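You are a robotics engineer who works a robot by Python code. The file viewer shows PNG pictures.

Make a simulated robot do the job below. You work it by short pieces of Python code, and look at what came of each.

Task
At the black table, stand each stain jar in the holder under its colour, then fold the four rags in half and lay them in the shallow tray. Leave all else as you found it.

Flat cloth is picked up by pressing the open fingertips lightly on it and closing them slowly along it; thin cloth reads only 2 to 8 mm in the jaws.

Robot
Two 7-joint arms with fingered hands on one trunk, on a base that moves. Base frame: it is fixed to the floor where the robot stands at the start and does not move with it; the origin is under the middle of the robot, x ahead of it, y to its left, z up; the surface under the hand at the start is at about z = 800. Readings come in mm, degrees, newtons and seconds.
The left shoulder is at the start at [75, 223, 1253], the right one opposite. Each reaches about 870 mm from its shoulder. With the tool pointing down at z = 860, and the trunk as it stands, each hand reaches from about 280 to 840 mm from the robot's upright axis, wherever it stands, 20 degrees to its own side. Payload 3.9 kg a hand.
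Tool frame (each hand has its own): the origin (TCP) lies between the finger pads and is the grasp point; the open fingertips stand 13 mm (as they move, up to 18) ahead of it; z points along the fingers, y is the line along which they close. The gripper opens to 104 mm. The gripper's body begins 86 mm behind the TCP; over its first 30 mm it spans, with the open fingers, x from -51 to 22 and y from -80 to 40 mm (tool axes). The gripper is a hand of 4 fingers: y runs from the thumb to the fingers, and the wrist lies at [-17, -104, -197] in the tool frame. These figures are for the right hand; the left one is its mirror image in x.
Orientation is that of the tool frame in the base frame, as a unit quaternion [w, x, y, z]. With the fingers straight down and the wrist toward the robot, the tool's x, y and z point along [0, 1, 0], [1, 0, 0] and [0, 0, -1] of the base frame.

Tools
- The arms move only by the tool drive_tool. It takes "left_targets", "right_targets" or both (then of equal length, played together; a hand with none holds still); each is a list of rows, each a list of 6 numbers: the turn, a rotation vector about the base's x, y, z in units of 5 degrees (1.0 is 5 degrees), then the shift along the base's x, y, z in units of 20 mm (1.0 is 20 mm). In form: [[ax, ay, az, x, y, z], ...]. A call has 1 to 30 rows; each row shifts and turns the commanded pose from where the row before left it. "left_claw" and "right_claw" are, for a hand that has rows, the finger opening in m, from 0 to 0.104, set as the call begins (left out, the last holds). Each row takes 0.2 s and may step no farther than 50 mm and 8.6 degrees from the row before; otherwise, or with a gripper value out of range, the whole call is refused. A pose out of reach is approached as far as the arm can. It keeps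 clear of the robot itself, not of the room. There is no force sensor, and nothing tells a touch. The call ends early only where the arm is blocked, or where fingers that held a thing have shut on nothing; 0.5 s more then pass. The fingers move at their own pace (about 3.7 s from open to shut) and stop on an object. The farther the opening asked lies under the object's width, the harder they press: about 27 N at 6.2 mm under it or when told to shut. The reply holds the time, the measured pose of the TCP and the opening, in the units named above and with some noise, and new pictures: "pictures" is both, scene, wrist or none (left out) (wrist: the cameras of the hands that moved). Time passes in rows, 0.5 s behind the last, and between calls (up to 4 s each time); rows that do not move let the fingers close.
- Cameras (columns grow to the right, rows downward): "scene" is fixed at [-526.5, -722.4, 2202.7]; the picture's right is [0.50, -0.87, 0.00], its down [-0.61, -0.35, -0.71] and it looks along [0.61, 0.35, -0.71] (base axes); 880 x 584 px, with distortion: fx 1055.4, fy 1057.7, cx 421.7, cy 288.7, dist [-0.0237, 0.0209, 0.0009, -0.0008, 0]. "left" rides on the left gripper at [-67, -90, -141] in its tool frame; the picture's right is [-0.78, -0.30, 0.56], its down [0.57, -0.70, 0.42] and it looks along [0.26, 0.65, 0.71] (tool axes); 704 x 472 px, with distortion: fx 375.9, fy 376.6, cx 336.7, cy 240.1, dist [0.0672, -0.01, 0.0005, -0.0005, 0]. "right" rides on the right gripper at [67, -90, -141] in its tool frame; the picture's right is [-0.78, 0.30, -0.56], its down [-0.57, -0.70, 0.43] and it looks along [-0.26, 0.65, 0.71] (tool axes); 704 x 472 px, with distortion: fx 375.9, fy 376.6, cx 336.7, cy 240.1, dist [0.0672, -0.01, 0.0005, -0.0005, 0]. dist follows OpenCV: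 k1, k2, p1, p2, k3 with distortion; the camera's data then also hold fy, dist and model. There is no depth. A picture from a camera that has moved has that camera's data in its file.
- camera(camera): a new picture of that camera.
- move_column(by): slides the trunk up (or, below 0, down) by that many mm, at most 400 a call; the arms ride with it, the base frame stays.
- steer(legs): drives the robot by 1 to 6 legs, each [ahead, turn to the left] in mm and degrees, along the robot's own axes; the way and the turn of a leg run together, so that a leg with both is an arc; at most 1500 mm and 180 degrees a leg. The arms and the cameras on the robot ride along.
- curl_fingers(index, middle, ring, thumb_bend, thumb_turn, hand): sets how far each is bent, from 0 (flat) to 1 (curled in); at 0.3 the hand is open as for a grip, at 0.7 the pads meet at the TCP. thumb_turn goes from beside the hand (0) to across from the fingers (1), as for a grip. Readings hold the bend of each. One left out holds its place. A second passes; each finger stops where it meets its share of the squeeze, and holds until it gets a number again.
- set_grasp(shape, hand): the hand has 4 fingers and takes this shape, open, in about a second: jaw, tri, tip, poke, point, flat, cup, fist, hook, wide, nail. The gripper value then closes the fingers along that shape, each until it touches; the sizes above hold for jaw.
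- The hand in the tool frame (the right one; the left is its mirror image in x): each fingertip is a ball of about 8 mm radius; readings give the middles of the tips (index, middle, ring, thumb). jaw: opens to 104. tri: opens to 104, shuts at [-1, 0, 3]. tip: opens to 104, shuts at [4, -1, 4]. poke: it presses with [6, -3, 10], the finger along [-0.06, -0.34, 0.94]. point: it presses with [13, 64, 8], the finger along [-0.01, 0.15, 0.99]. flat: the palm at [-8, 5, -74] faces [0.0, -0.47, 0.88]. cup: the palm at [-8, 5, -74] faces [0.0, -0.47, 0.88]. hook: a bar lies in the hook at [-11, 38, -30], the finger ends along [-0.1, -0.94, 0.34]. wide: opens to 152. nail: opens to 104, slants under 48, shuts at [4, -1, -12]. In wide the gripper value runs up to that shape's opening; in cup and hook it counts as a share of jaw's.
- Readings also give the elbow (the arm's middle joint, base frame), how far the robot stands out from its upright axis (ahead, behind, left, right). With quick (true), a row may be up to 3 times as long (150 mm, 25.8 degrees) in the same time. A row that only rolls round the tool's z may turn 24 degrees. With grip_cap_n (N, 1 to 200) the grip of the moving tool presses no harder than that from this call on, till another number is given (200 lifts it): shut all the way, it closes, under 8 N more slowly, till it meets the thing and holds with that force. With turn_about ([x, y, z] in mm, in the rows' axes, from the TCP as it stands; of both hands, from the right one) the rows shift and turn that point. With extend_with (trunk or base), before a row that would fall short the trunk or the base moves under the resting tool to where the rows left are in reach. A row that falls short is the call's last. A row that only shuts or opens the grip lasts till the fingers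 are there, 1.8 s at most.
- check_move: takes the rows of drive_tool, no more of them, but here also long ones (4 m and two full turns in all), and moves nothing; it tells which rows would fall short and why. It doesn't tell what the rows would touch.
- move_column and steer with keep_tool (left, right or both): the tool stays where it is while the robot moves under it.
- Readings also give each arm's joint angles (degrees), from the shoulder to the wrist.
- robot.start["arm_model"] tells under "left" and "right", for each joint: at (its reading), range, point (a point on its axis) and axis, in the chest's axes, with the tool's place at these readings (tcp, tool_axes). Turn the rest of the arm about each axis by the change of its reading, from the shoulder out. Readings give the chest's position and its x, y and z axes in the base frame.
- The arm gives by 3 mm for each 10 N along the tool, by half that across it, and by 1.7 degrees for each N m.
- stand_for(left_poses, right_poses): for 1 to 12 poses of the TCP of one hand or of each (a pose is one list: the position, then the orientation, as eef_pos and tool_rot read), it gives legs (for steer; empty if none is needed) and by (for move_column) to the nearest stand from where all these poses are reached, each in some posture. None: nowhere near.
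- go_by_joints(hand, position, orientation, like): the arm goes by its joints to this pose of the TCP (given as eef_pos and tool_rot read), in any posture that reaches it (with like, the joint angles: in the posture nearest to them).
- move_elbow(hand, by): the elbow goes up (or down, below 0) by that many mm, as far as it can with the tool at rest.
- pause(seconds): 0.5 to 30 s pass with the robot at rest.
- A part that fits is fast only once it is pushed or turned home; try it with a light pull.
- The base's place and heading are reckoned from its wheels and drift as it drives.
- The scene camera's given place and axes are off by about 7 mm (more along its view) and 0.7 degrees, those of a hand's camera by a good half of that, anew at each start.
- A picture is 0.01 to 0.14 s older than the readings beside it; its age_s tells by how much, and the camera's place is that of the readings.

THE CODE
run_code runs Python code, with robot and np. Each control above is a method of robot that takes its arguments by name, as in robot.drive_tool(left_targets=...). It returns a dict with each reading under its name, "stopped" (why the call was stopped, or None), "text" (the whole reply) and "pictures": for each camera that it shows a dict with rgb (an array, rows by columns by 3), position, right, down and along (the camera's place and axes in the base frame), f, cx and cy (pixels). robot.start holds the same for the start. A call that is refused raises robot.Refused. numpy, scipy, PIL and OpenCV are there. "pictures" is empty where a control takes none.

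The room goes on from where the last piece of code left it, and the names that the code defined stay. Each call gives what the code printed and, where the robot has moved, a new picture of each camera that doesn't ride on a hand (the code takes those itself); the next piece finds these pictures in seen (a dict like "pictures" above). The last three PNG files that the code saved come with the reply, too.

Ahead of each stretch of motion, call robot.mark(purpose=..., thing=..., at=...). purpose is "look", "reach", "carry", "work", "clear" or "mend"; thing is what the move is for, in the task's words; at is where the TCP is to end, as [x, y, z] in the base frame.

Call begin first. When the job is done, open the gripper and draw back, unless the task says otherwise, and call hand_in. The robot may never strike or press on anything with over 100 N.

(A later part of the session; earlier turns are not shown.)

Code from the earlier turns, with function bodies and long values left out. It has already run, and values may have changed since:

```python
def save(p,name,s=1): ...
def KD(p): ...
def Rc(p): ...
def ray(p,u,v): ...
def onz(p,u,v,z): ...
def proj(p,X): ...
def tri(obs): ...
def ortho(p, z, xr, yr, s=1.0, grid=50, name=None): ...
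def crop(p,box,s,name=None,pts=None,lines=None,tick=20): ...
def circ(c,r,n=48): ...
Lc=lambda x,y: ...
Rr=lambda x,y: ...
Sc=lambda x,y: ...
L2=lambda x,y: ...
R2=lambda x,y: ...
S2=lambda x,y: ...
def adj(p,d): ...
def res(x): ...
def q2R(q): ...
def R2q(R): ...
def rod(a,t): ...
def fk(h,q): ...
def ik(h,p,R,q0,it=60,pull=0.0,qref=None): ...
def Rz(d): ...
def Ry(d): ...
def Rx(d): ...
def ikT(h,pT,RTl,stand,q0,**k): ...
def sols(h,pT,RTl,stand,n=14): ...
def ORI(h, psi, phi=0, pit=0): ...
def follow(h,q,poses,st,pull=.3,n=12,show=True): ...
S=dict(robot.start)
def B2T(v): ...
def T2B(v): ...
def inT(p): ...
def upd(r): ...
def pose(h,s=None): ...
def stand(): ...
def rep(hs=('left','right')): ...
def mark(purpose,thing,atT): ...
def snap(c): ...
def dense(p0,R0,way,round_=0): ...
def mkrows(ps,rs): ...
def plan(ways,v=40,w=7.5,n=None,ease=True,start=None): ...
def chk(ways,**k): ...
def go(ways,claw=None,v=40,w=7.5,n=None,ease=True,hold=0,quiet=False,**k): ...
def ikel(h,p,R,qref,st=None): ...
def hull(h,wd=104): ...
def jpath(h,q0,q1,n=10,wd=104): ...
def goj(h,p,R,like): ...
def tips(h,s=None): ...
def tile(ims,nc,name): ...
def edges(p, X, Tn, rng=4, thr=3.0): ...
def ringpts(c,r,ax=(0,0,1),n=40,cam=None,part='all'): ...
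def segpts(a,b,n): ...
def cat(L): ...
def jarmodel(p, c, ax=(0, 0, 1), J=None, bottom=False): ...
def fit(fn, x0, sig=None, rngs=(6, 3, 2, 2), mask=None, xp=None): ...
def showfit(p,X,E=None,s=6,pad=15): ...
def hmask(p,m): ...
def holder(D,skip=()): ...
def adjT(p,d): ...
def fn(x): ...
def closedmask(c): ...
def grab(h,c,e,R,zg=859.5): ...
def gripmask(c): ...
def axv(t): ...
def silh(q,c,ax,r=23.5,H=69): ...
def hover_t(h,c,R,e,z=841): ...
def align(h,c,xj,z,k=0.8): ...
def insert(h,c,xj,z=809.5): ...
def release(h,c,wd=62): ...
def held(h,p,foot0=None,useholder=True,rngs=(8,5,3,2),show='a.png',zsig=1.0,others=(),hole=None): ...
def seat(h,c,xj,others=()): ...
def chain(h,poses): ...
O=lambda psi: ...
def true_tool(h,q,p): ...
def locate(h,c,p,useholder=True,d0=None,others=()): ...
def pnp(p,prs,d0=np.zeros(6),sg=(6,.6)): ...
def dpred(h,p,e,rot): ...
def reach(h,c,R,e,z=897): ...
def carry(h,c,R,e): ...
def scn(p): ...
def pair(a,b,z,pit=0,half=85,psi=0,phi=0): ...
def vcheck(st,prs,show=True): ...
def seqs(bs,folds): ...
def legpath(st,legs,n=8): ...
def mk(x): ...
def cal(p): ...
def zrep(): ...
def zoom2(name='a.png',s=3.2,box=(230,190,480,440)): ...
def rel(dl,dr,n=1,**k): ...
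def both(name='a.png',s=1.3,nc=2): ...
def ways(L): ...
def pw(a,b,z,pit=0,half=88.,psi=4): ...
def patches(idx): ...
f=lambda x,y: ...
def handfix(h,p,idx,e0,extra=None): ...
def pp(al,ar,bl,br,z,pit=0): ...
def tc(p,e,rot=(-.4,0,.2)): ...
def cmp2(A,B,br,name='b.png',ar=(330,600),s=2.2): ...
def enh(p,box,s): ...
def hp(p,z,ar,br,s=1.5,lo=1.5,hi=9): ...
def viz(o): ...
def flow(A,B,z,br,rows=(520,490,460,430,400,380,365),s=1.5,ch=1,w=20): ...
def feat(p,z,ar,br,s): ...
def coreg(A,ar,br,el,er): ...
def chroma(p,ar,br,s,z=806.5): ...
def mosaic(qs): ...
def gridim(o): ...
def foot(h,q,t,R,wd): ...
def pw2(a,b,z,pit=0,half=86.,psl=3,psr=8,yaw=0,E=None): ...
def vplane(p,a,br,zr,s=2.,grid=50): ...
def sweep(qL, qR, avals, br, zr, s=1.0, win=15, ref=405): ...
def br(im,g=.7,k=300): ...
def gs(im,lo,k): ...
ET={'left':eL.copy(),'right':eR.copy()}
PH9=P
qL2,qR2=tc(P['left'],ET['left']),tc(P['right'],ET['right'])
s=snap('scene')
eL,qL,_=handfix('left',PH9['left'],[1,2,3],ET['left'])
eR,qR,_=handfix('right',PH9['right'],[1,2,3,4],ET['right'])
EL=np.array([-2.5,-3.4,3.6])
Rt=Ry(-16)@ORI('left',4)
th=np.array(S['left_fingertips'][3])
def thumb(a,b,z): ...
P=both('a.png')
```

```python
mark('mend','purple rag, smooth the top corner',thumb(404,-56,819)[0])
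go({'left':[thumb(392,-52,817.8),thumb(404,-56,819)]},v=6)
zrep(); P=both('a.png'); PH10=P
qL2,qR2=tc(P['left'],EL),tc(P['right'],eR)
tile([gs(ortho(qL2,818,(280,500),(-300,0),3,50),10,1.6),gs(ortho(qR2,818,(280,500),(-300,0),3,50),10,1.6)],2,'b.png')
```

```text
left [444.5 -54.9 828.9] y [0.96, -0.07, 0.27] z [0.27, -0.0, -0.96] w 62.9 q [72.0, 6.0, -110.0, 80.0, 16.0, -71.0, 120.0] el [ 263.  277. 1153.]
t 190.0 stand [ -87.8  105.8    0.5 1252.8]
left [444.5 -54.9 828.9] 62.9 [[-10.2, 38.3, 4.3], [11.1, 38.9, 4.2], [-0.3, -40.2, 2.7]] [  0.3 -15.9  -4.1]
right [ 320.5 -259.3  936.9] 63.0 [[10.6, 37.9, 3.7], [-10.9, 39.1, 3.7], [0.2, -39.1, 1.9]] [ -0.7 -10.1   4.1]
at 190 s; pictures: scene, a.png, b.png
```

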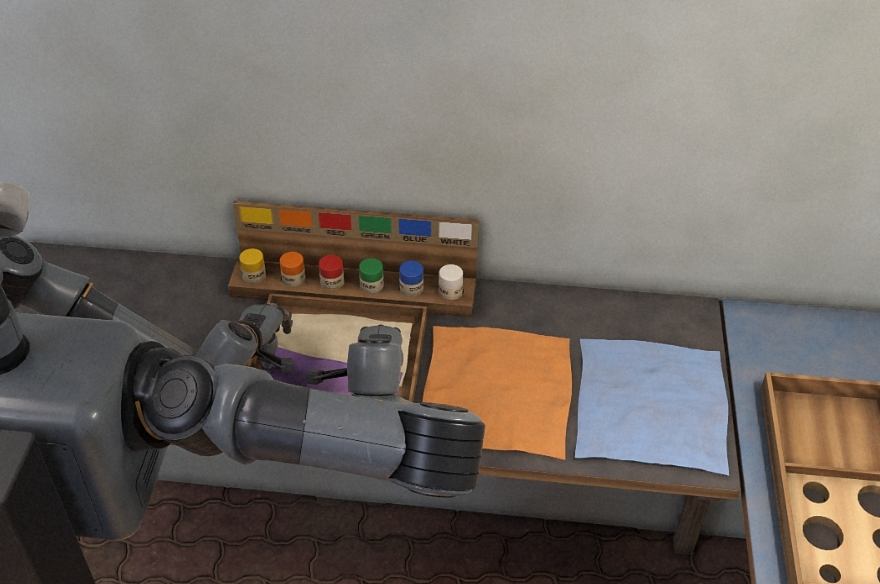

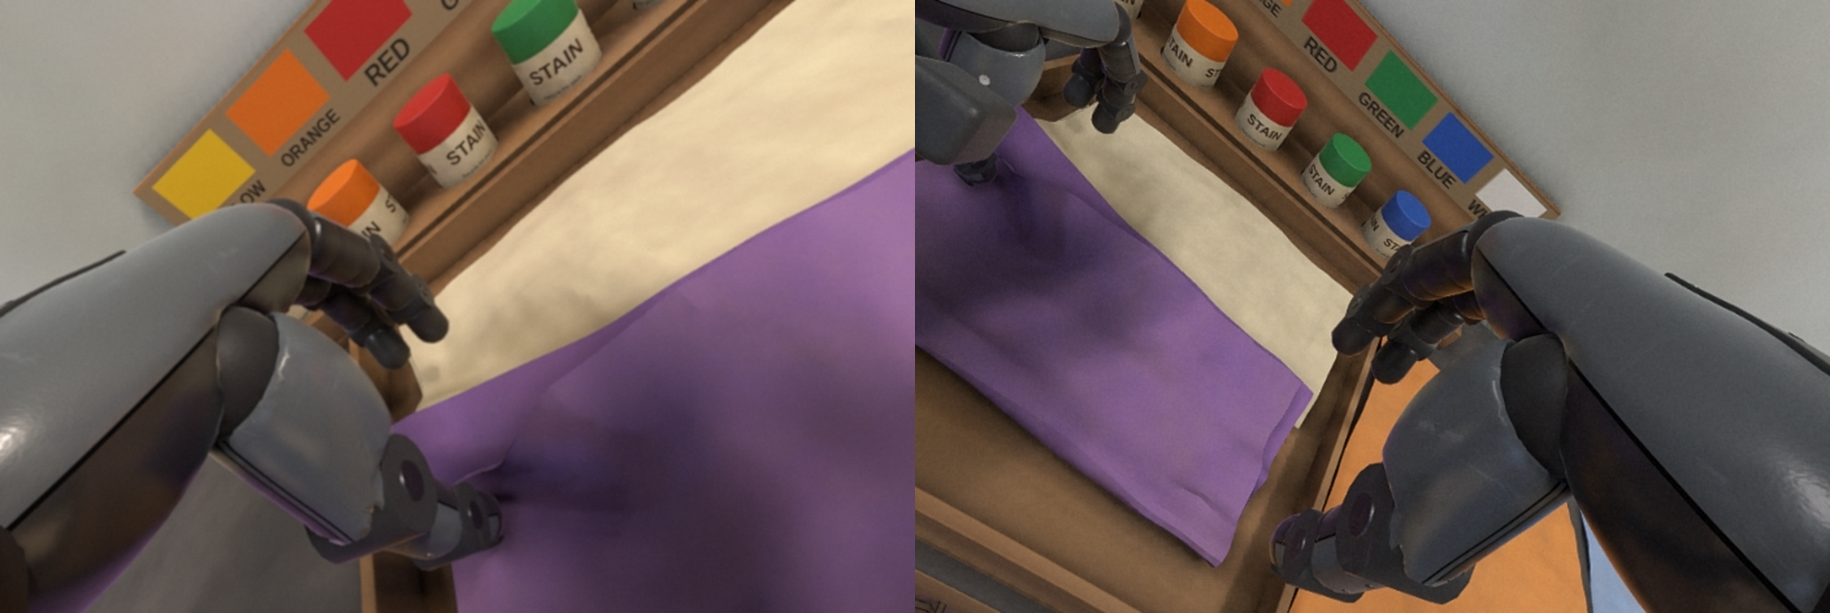

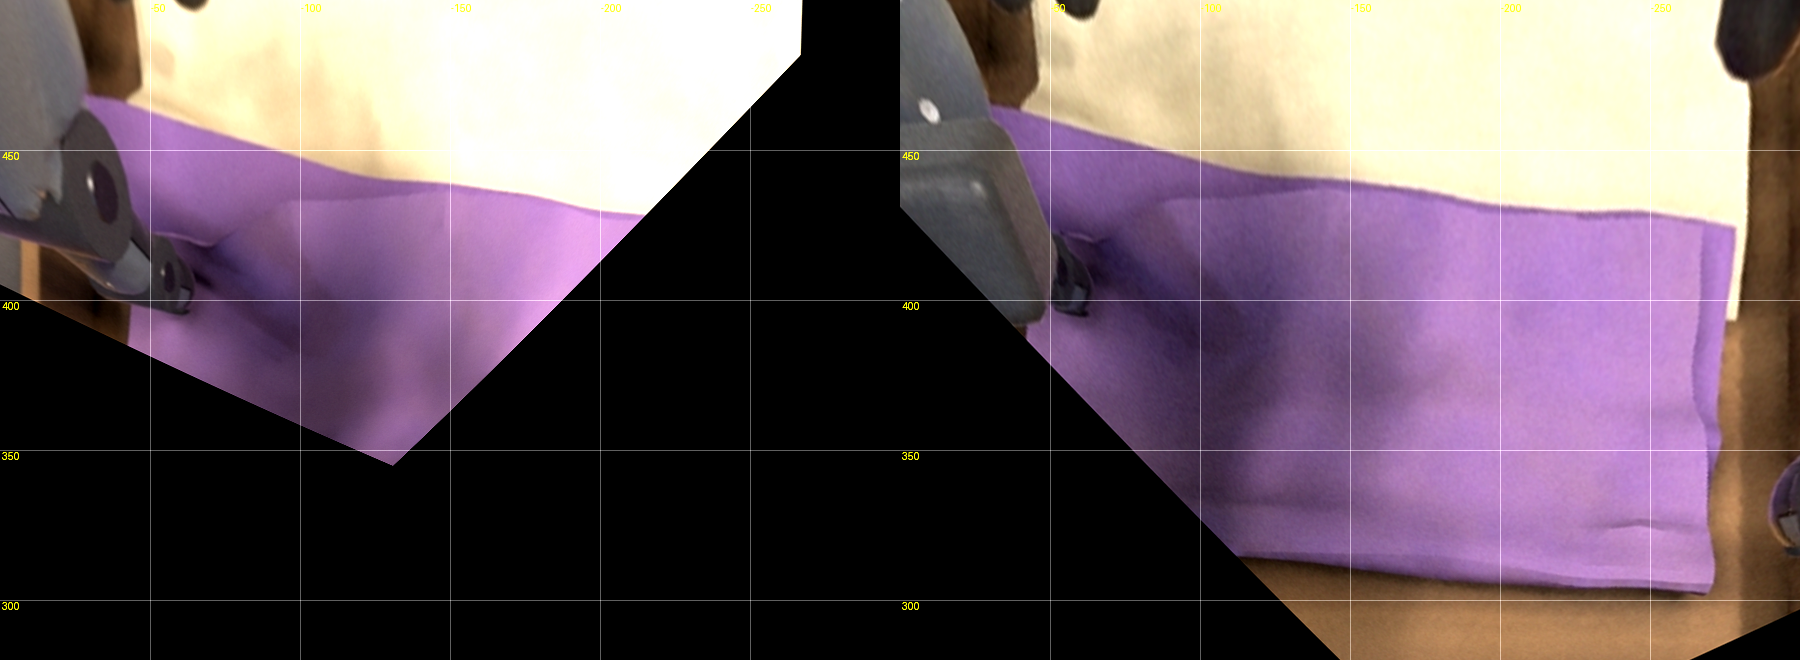

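```python
mark('mend','purple rag, set the corner back',thumb(376,-50,900)[0])
go({'left':[thumb(392,-52,817.8),thumb(375,-47,818)]},v=7,quiet=True)
go({'left':[thumb(373,-48,835),pw2(335,-160,925,8,92,4,4,E={'left':EL,'right':eR})['left']]},v=22)
P=both('a.png'); PH11=P
qL2,qR2=tc(P['left'],eL),tc(P['right'],eR)
tile([gs(ortho(qL2,818,(280,570),(-300,0),3,50),10,1.25),gs(ortho(qR2,818,(280,570),(-300,0),3,50),10,1.25)],2,'b.png')
```

```text
left [336.9 -64.6 920.6] y [0.99, -0.07, 0.14] z [0.14, -0.0, -0.99] w 60.9 q [77.0, 12.0, -99.0, 106.0, 27.0, -90.0, 118.0] el [ 277.  292. 1186.]
t 193.7 stand [ -87.6  105.6    0.5 1253.5]
at 194 s; pictures: scene, a.png, b.png
```

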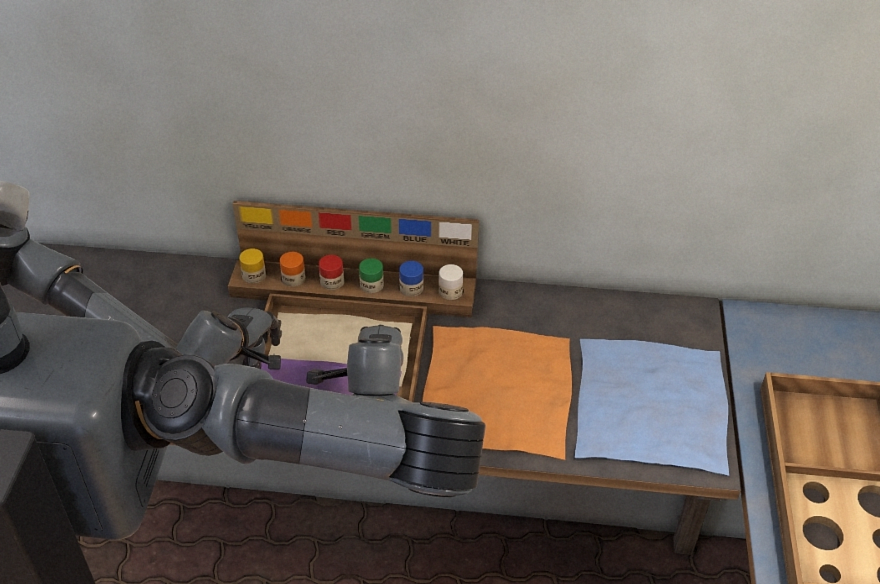

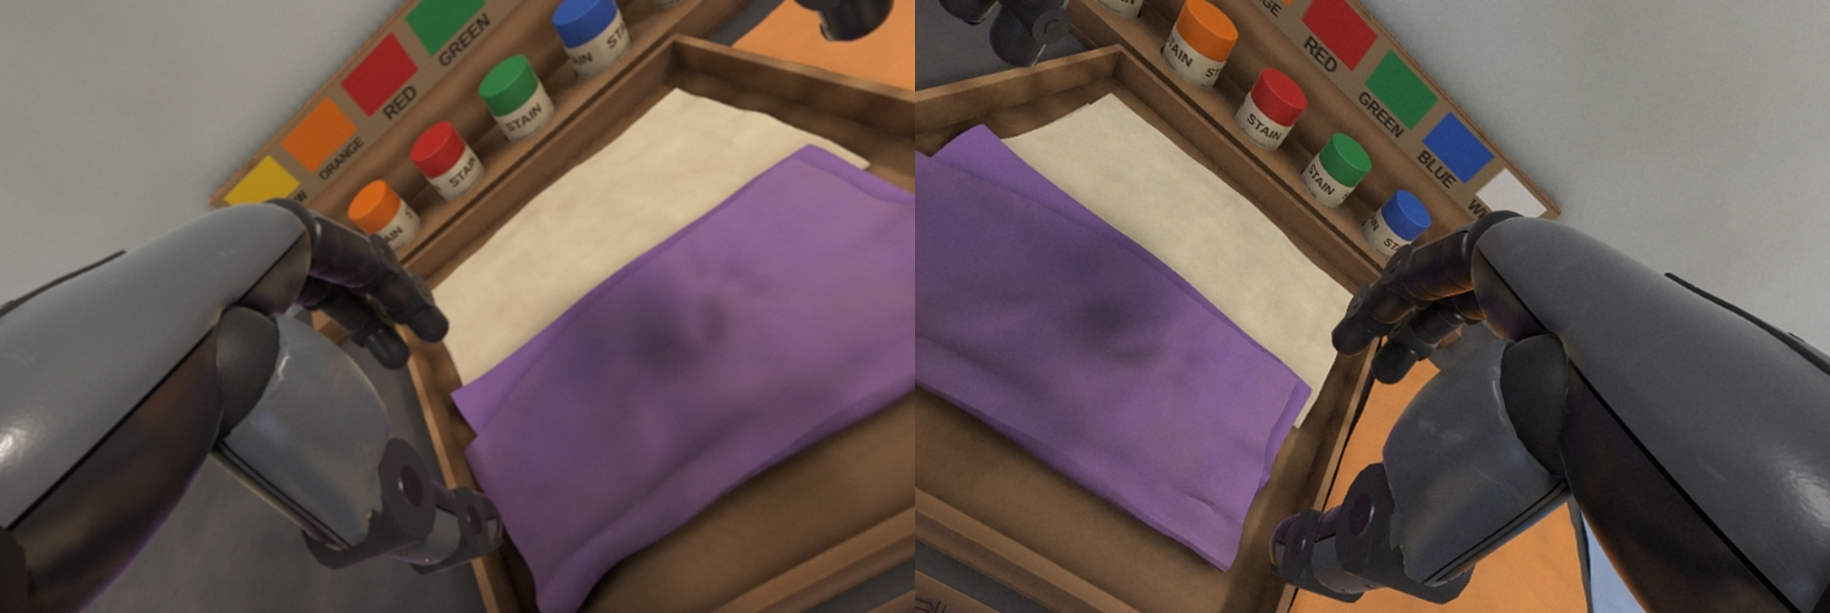

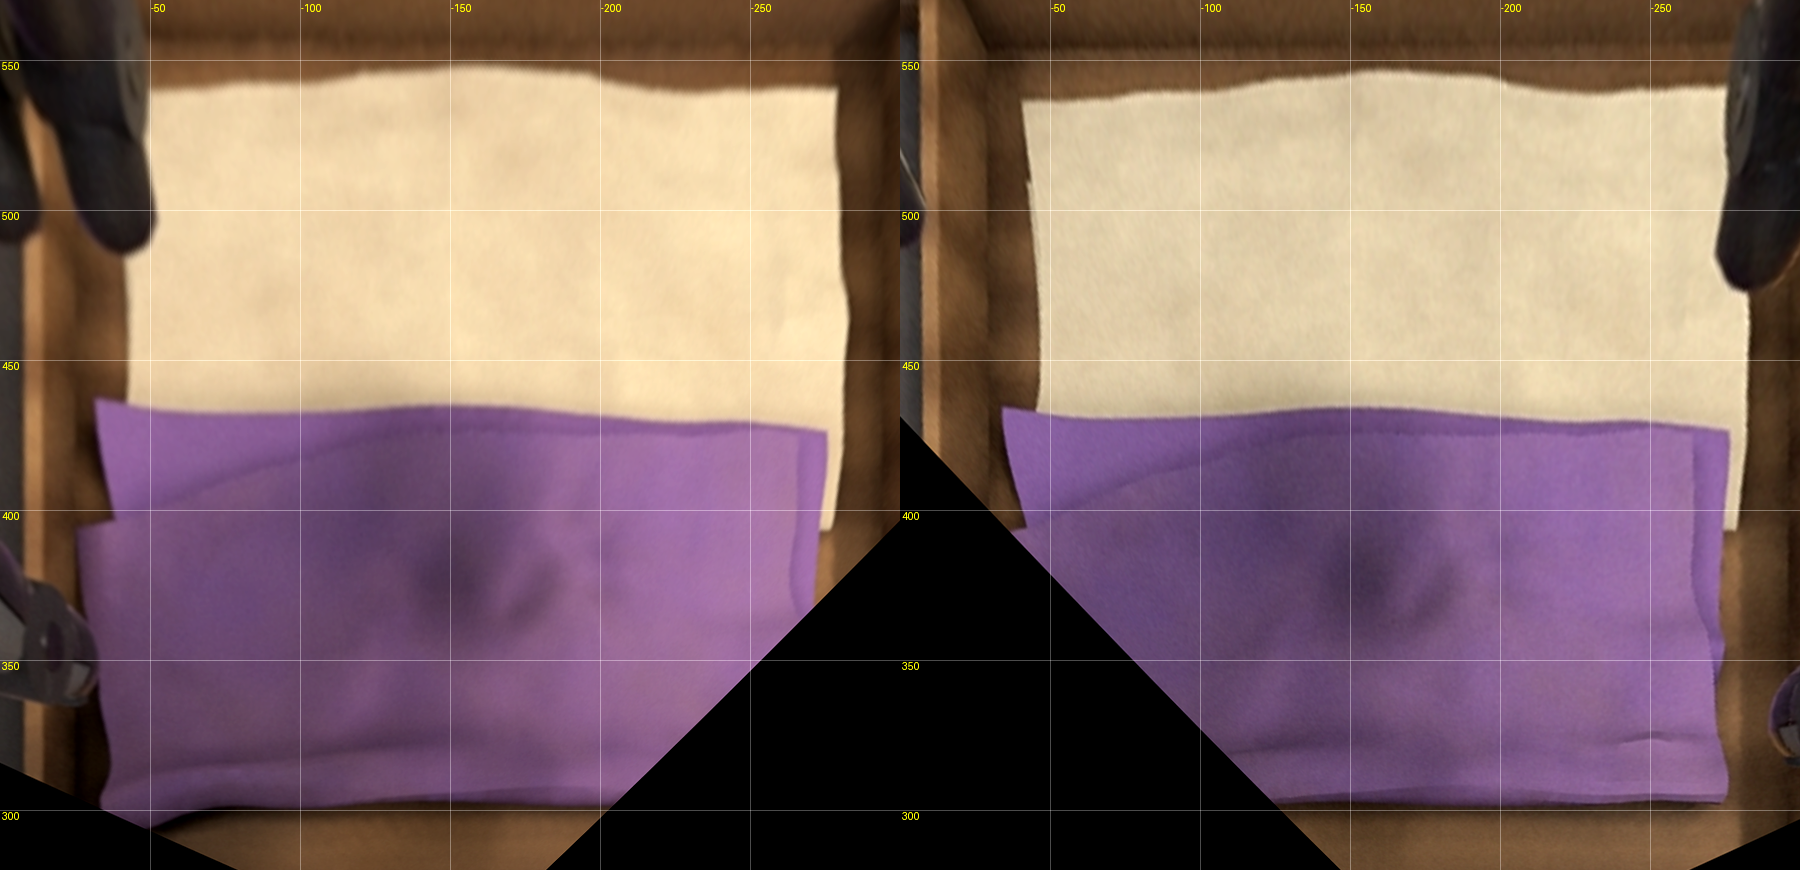

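```python
eL,qL,_=handfix('left',PH11['left'],[1,2,3],eL)
tile([gs(ortho(qL,809,(330,460),(-90,10),6,10),10,1.8),gs(ortho(qL,830,(330,460),(-90,10),6,10),10,1.8),gs(ortho(qR2,809,(330,460),(-90,10),6,10),10,1.8)],3,'a.png')
tile([gs(crop(PH11['left'],(300,260,440,400),6),10,2),gs(crop(PH11['right'],(0,70,140,210),6),10,2)],2,'b.png')
print(qL['position'])
```

```text
left [-0.26, -3.46, 5.88, -0.53, 0.07, 0.39] (50, 0.09) true [336.1 -67.1 926.4] e [-0.7 -2.5  5.8]
[ 222.6 -128.7 1052.8]
at 194 s; pictures: a.png, b.png
```

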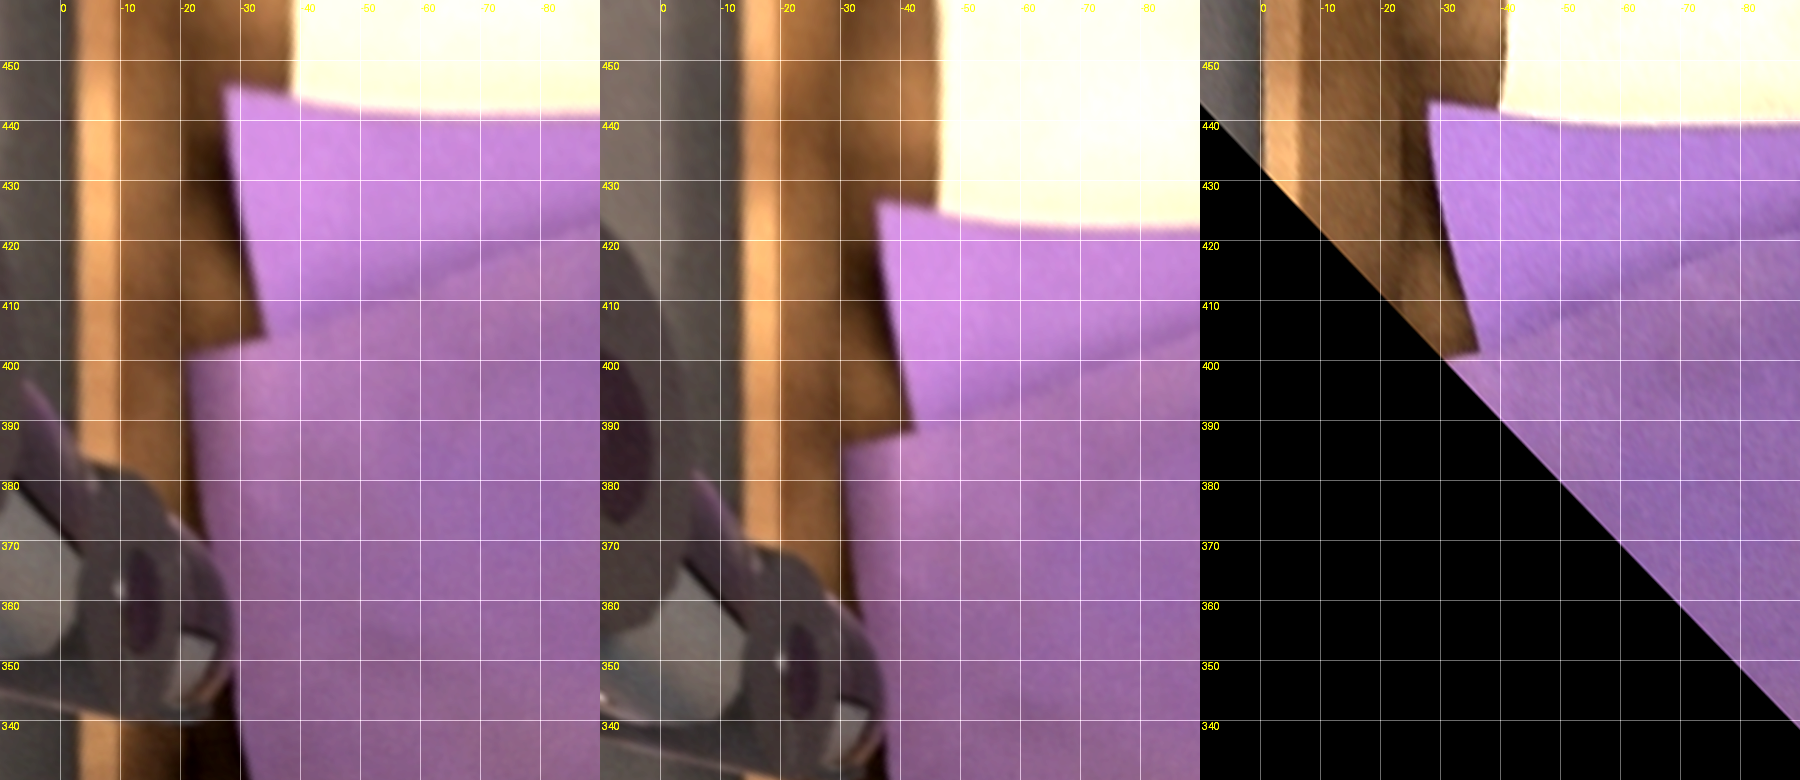

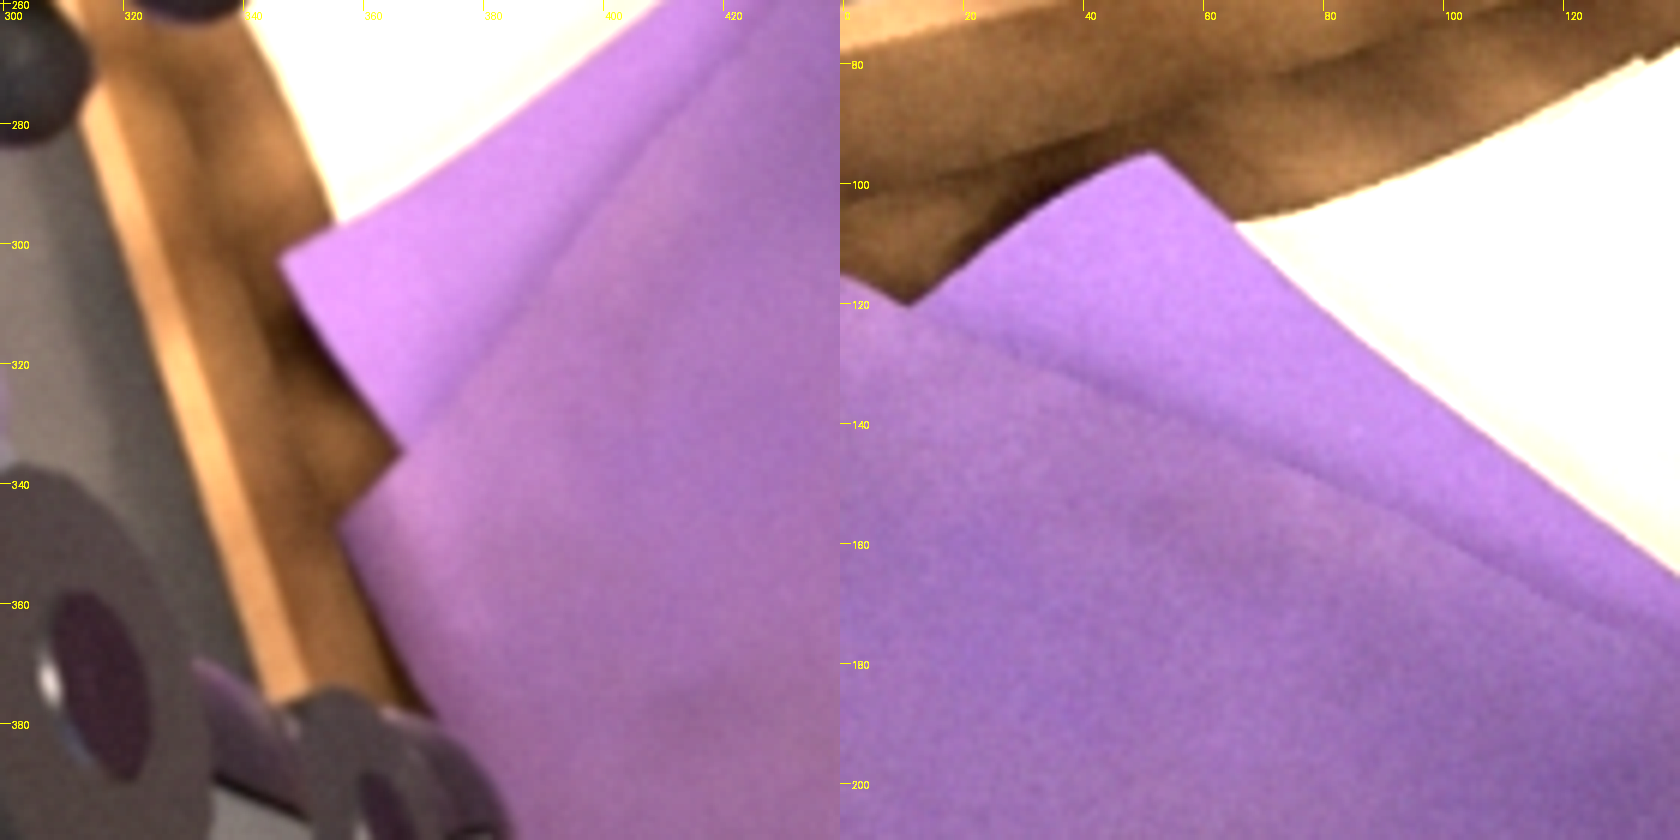

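```python
Rt=ORI('left',10,-20,19); th=np.array([-0.4,-40.2,2.8]); EL=np.array([-2.2,-3.0,4.0])
p_,_=thumb(384,-31,817)
for i in (0,1,2): print(p_+EL+Rt@np.array(S['left_fingertips'][i]))
print('cam',p_+EL+Rt@[-67,-90,-141],'rightcam',qR2['position'],'wrist',p_+EL+Rt@[17,-104,-197])
W={'left':[thumb(376,-36,868),thumb(384,-32,836)]}
tr=chk(W,v=22)
```

```text
[457.1 -52.7 838.1]
[458.8 -32.7 845.2]
[395.8 -23.5 887.7]
cam [ 282.2 -126.5  907. ] rightcam [ 204.9 -189.8 1056. ] wrist [253.5 -60.8 979.4]
8 rows: every row is in reach
left fingertips at the last pose, as now bent (base frame): [[442.0, 134.0, 853.0], [436.0, 153.0, 860.0], [375.0, 136.0, 903.0], [367.0, 125.0, 832.0]]
at 194 s; pictures: scene
```

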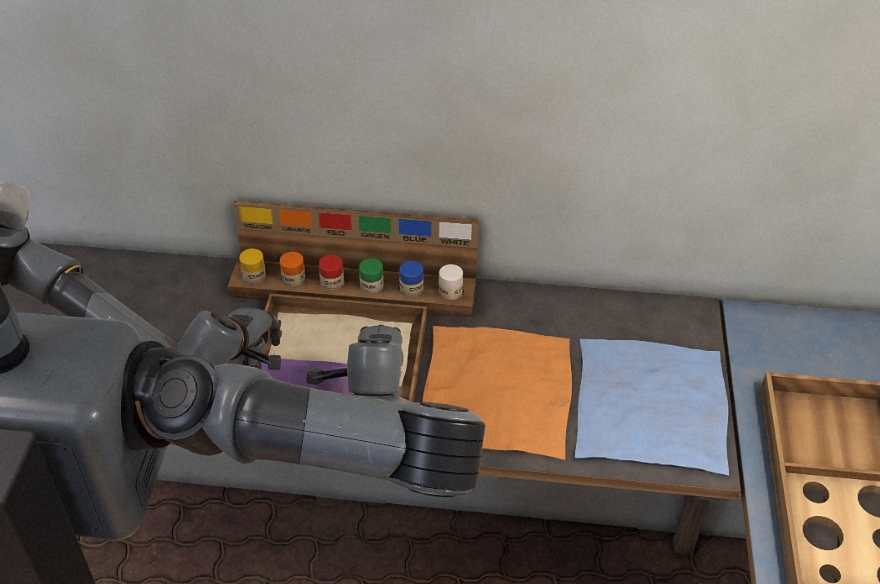

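```python
mark('mend','purple rag, draw the top corner even',thumb(384,-31,817)[0])
go(W,v=22)
P=both('a.png'); PH12=P
e,qL,_=handfix('left',P['left'],[2,3,4,5],EL)
tp,Rr=pose('left'); print('thumb true',tp+e+Rr@np.array(S['left_fingertips'][3]))
tile([gs(ortho(qL,809,(330,460),(-90,10),6,10),10,1.8),gs(ortho(qL,830,(330,460),(-90,10),6,10),10,1.8),gs(ortho(qL,836,(330,460),(-90,10),6,10),10,1.8)],3,'b.png')
```

```text
left [422.9 -36.  847.9] y [0.93, -0.16, 0.33] z [0.36, 0.29, -0.89] w 60.9 q [78.0, 0.0, -113.0, 81.0, 24.0, -87.0, 111.0] el [ 261.  242. 1170.]
t 195.7 stand [ -87.7  105.7    0.5 1252.8]
left [-2.05, -2.94, 3.57, -0.65, -0.01, 0.2] (61, 0.07) true [420.5 -38.2 851.5] e [-2.4 -2.2  3.6]
thumb true [383.9 -31.2 835.7]
at 196 s; pictures: scene, a.png, b.png
```

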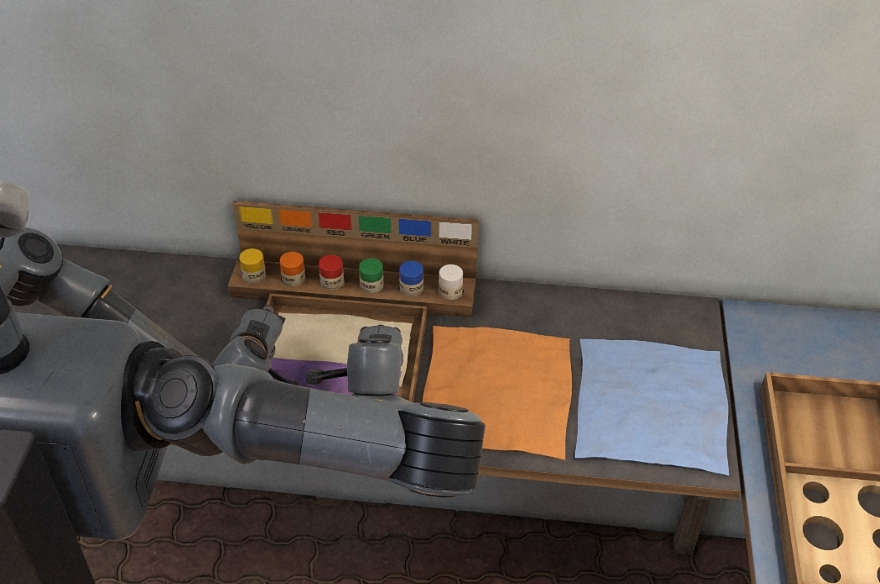

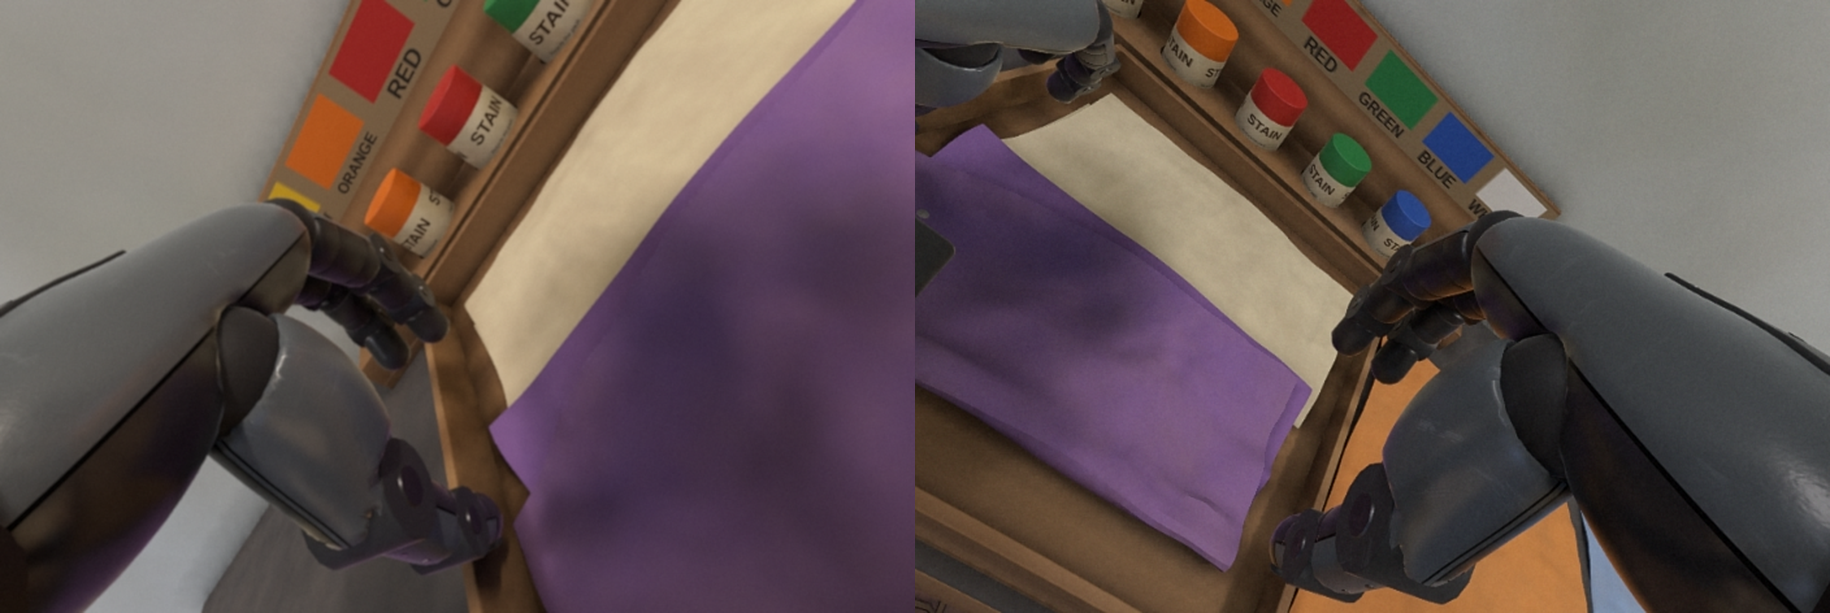

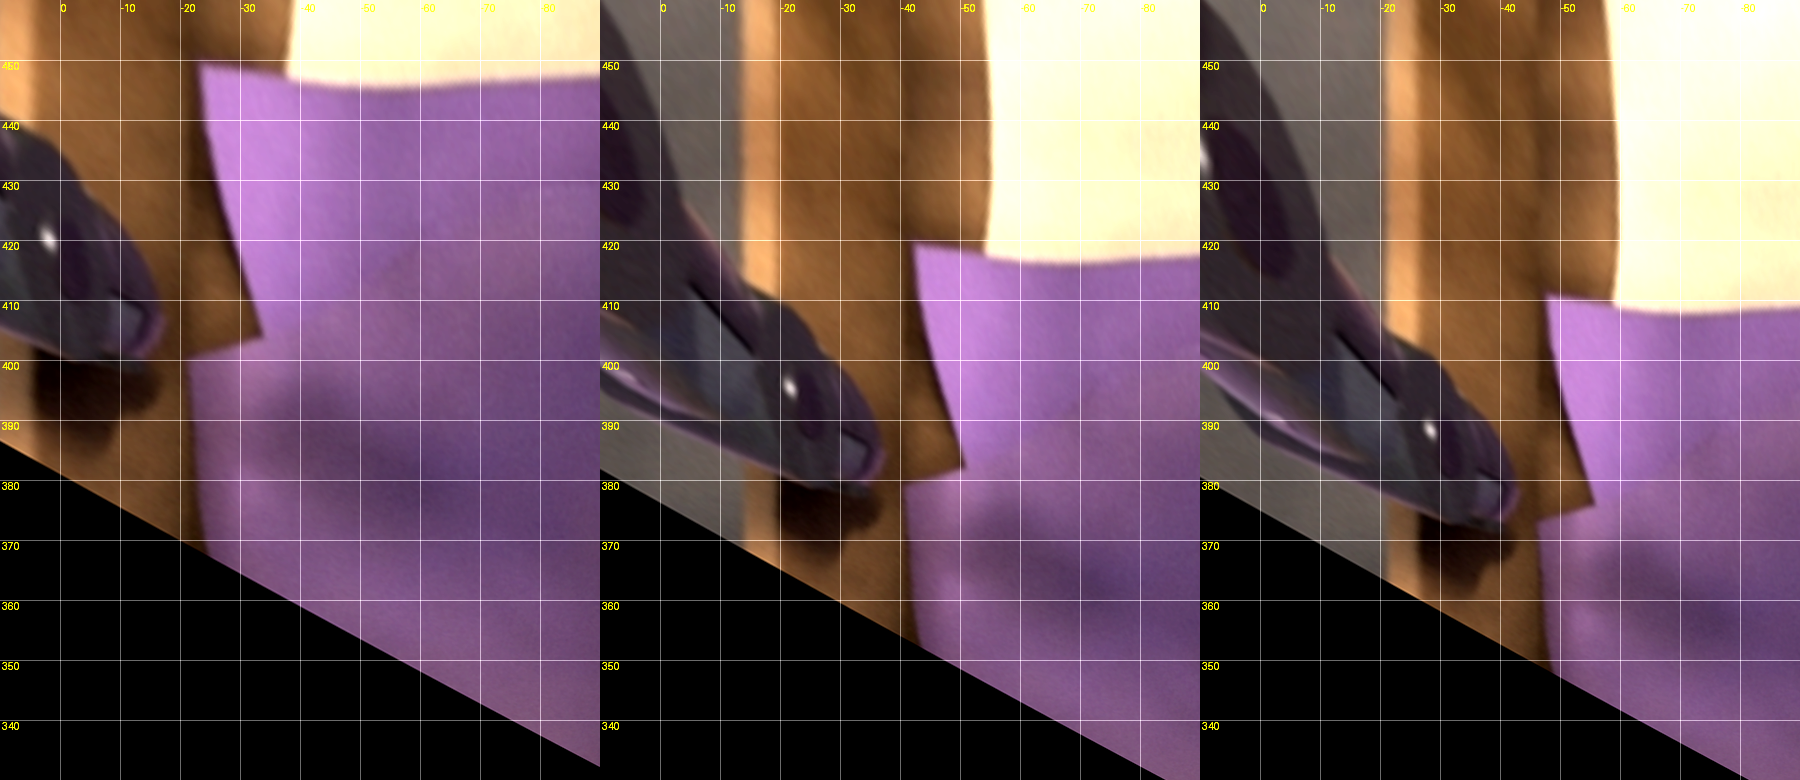

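```python
EL=e.copy()
go({'left':[thumb(385,-30.5,816.2)]},v=6)
print(thumb(385,-30.5,816.2)[0]); zrep()
PH13={c:snap(c) for c in ['left','right']}
go({'left':[thumb(399,-30.5,816.0)]},v=5)
zrep(); P=both('a.png')
tile([gs(ortho(tc(p,EL,(-.65,0,.2)),809,(330,470),(-140,10),5,50),10,1.8) for p in (PH13['left'],P['left'])],2,'b.png')
```

```text
left [422.9 -36.1 830.1] y [0.93, -0.16, 0.32] z [0.36, 0.28, -0.89] w 60.1 q [76.0, -1.0, -115.0, 78.0, 23.0, -85.0, 111.0] el [ 256.  240. 1158.]
t 197.2 stand [ -88.6  105.7    0.5 1252.9]
[423.9 -35.3 828.3]
left [422.9 -36.1 830.1] 60.1 [[-10.2, 38.3, 4.3], [11.1, 38.9, 4.2], [0.9, -39.2, 2.3]] [ 17.9 -20.2  -6.2]
right [ 320.  -259.4  936.9] 63.0 [[10.6, 37.9, 3.7], [-10.9, 39.1, 3.7], [0.2, -39.1, 1.9]] [ -0.8 -10.    4.1]
left [435.3 -36.7 830.3] y [0.93, -0.17, 0.31] z [0.35, 0.28, -0.89] w 62.4 q [76.0, -1.0, -114.0, 76.0, 23.0, -82.0, 110.0] el [ 256.  241. 1159.]
t 198.6 stand [ -89.9  105.9    0.5 1252.8]
left [435.3 -36.7 830.3] 62.4 [[-10.2, 38.3, 4.3], [11.1, 38.9, 4.2], [0.9, -40.9, 2.4]] [ 17.8 -19.7  -6.9]
right [ 319.  -259.3  937.6] 63.0 [[10.6, 37.9, 3.7], [-10.9, 39.1, 3.7], [0.2, -39.1, 1.9]] [ -0.7 -10.1   4.1]
at 199 s; pictures: scene, a.png, b.png
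```

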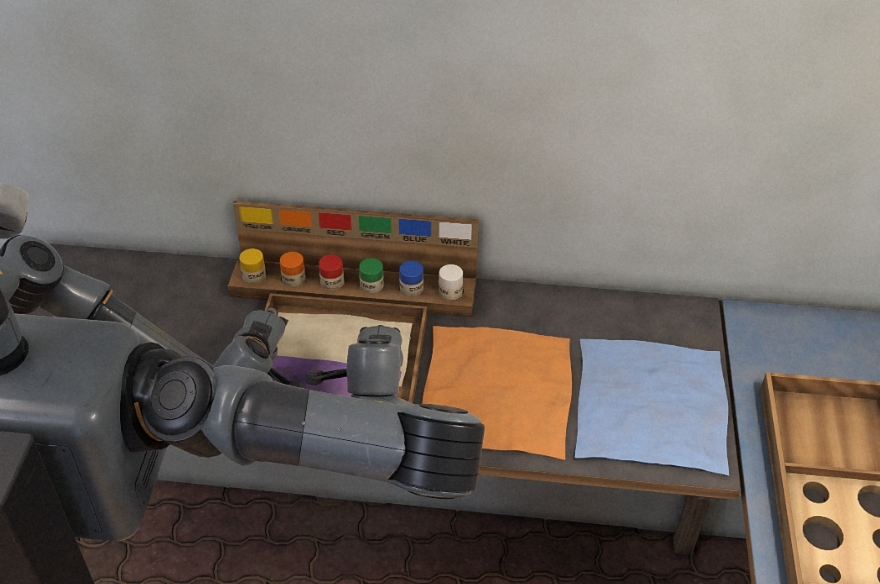

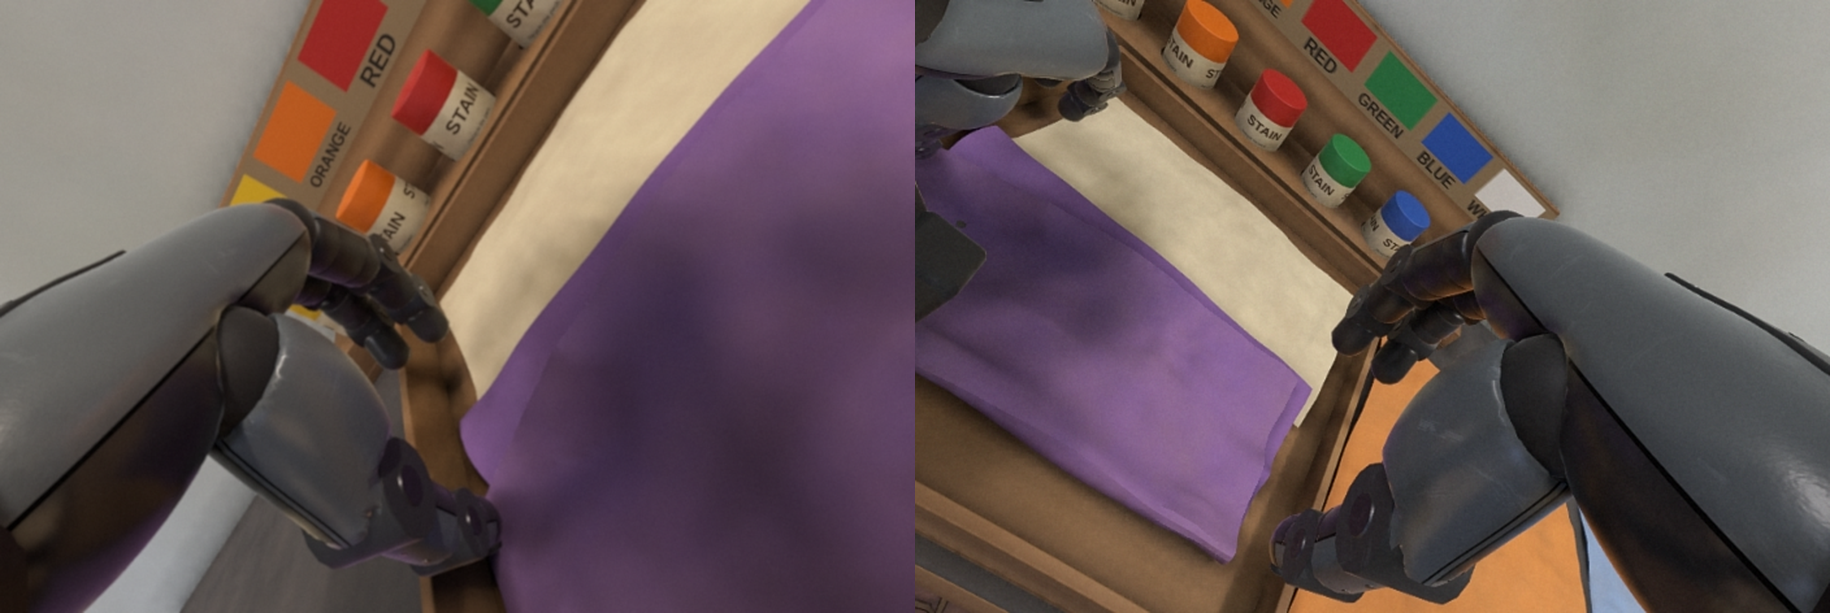

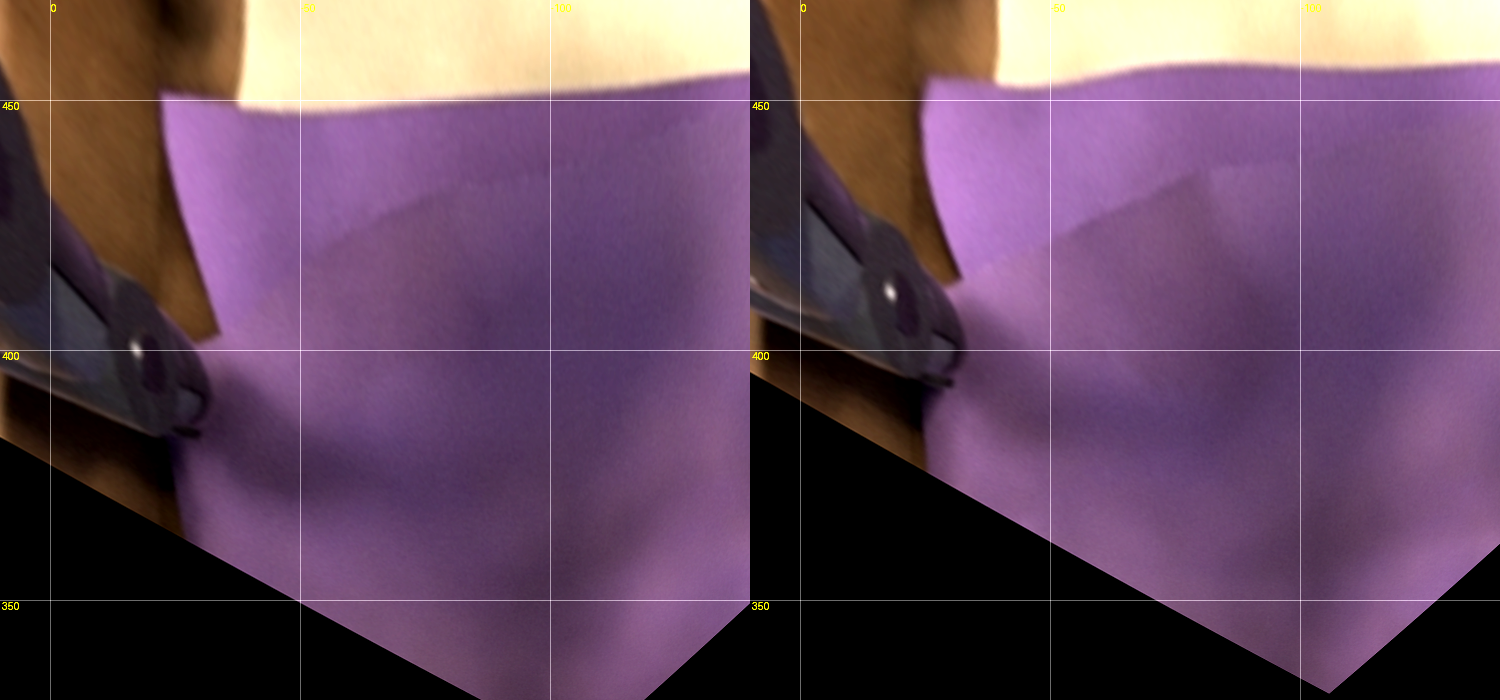

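```python
r=rel((20,-0.5,0.8),None,n=4)
zrep(); P=both('a.png'); PH14=P
tile([gs(ortho(tc(p,EL,(-.65,0,.2)),809,(350,490),(-140,10),5,50),10,1.8) for p in (P['left'],)],2,'b.png'); print(stand())
```

```text
left [456.8 -36.9 830.8] 61.5 [[-10.2, 38.3, 4.3], [11.1, 38.9, 4.2], [-1.7, -39.0, 3.3]] [ 17.9 -19.9  -6.9]
right [ 319.3 -259.4  937.5] 63.0 [[10.6, 37.9, 3.7], [-10.9, 39.1, 3.7], [0.2, -39.1, 1.9]] [ -0.7 -10.1   4.1]
(np.float64(-89.58132196596232), np.float64(105.74879079606819), np.float64(0.5110917729820929), np.float64(1252.5))
at 200 s; pictures: scene, a.png, b.png
```

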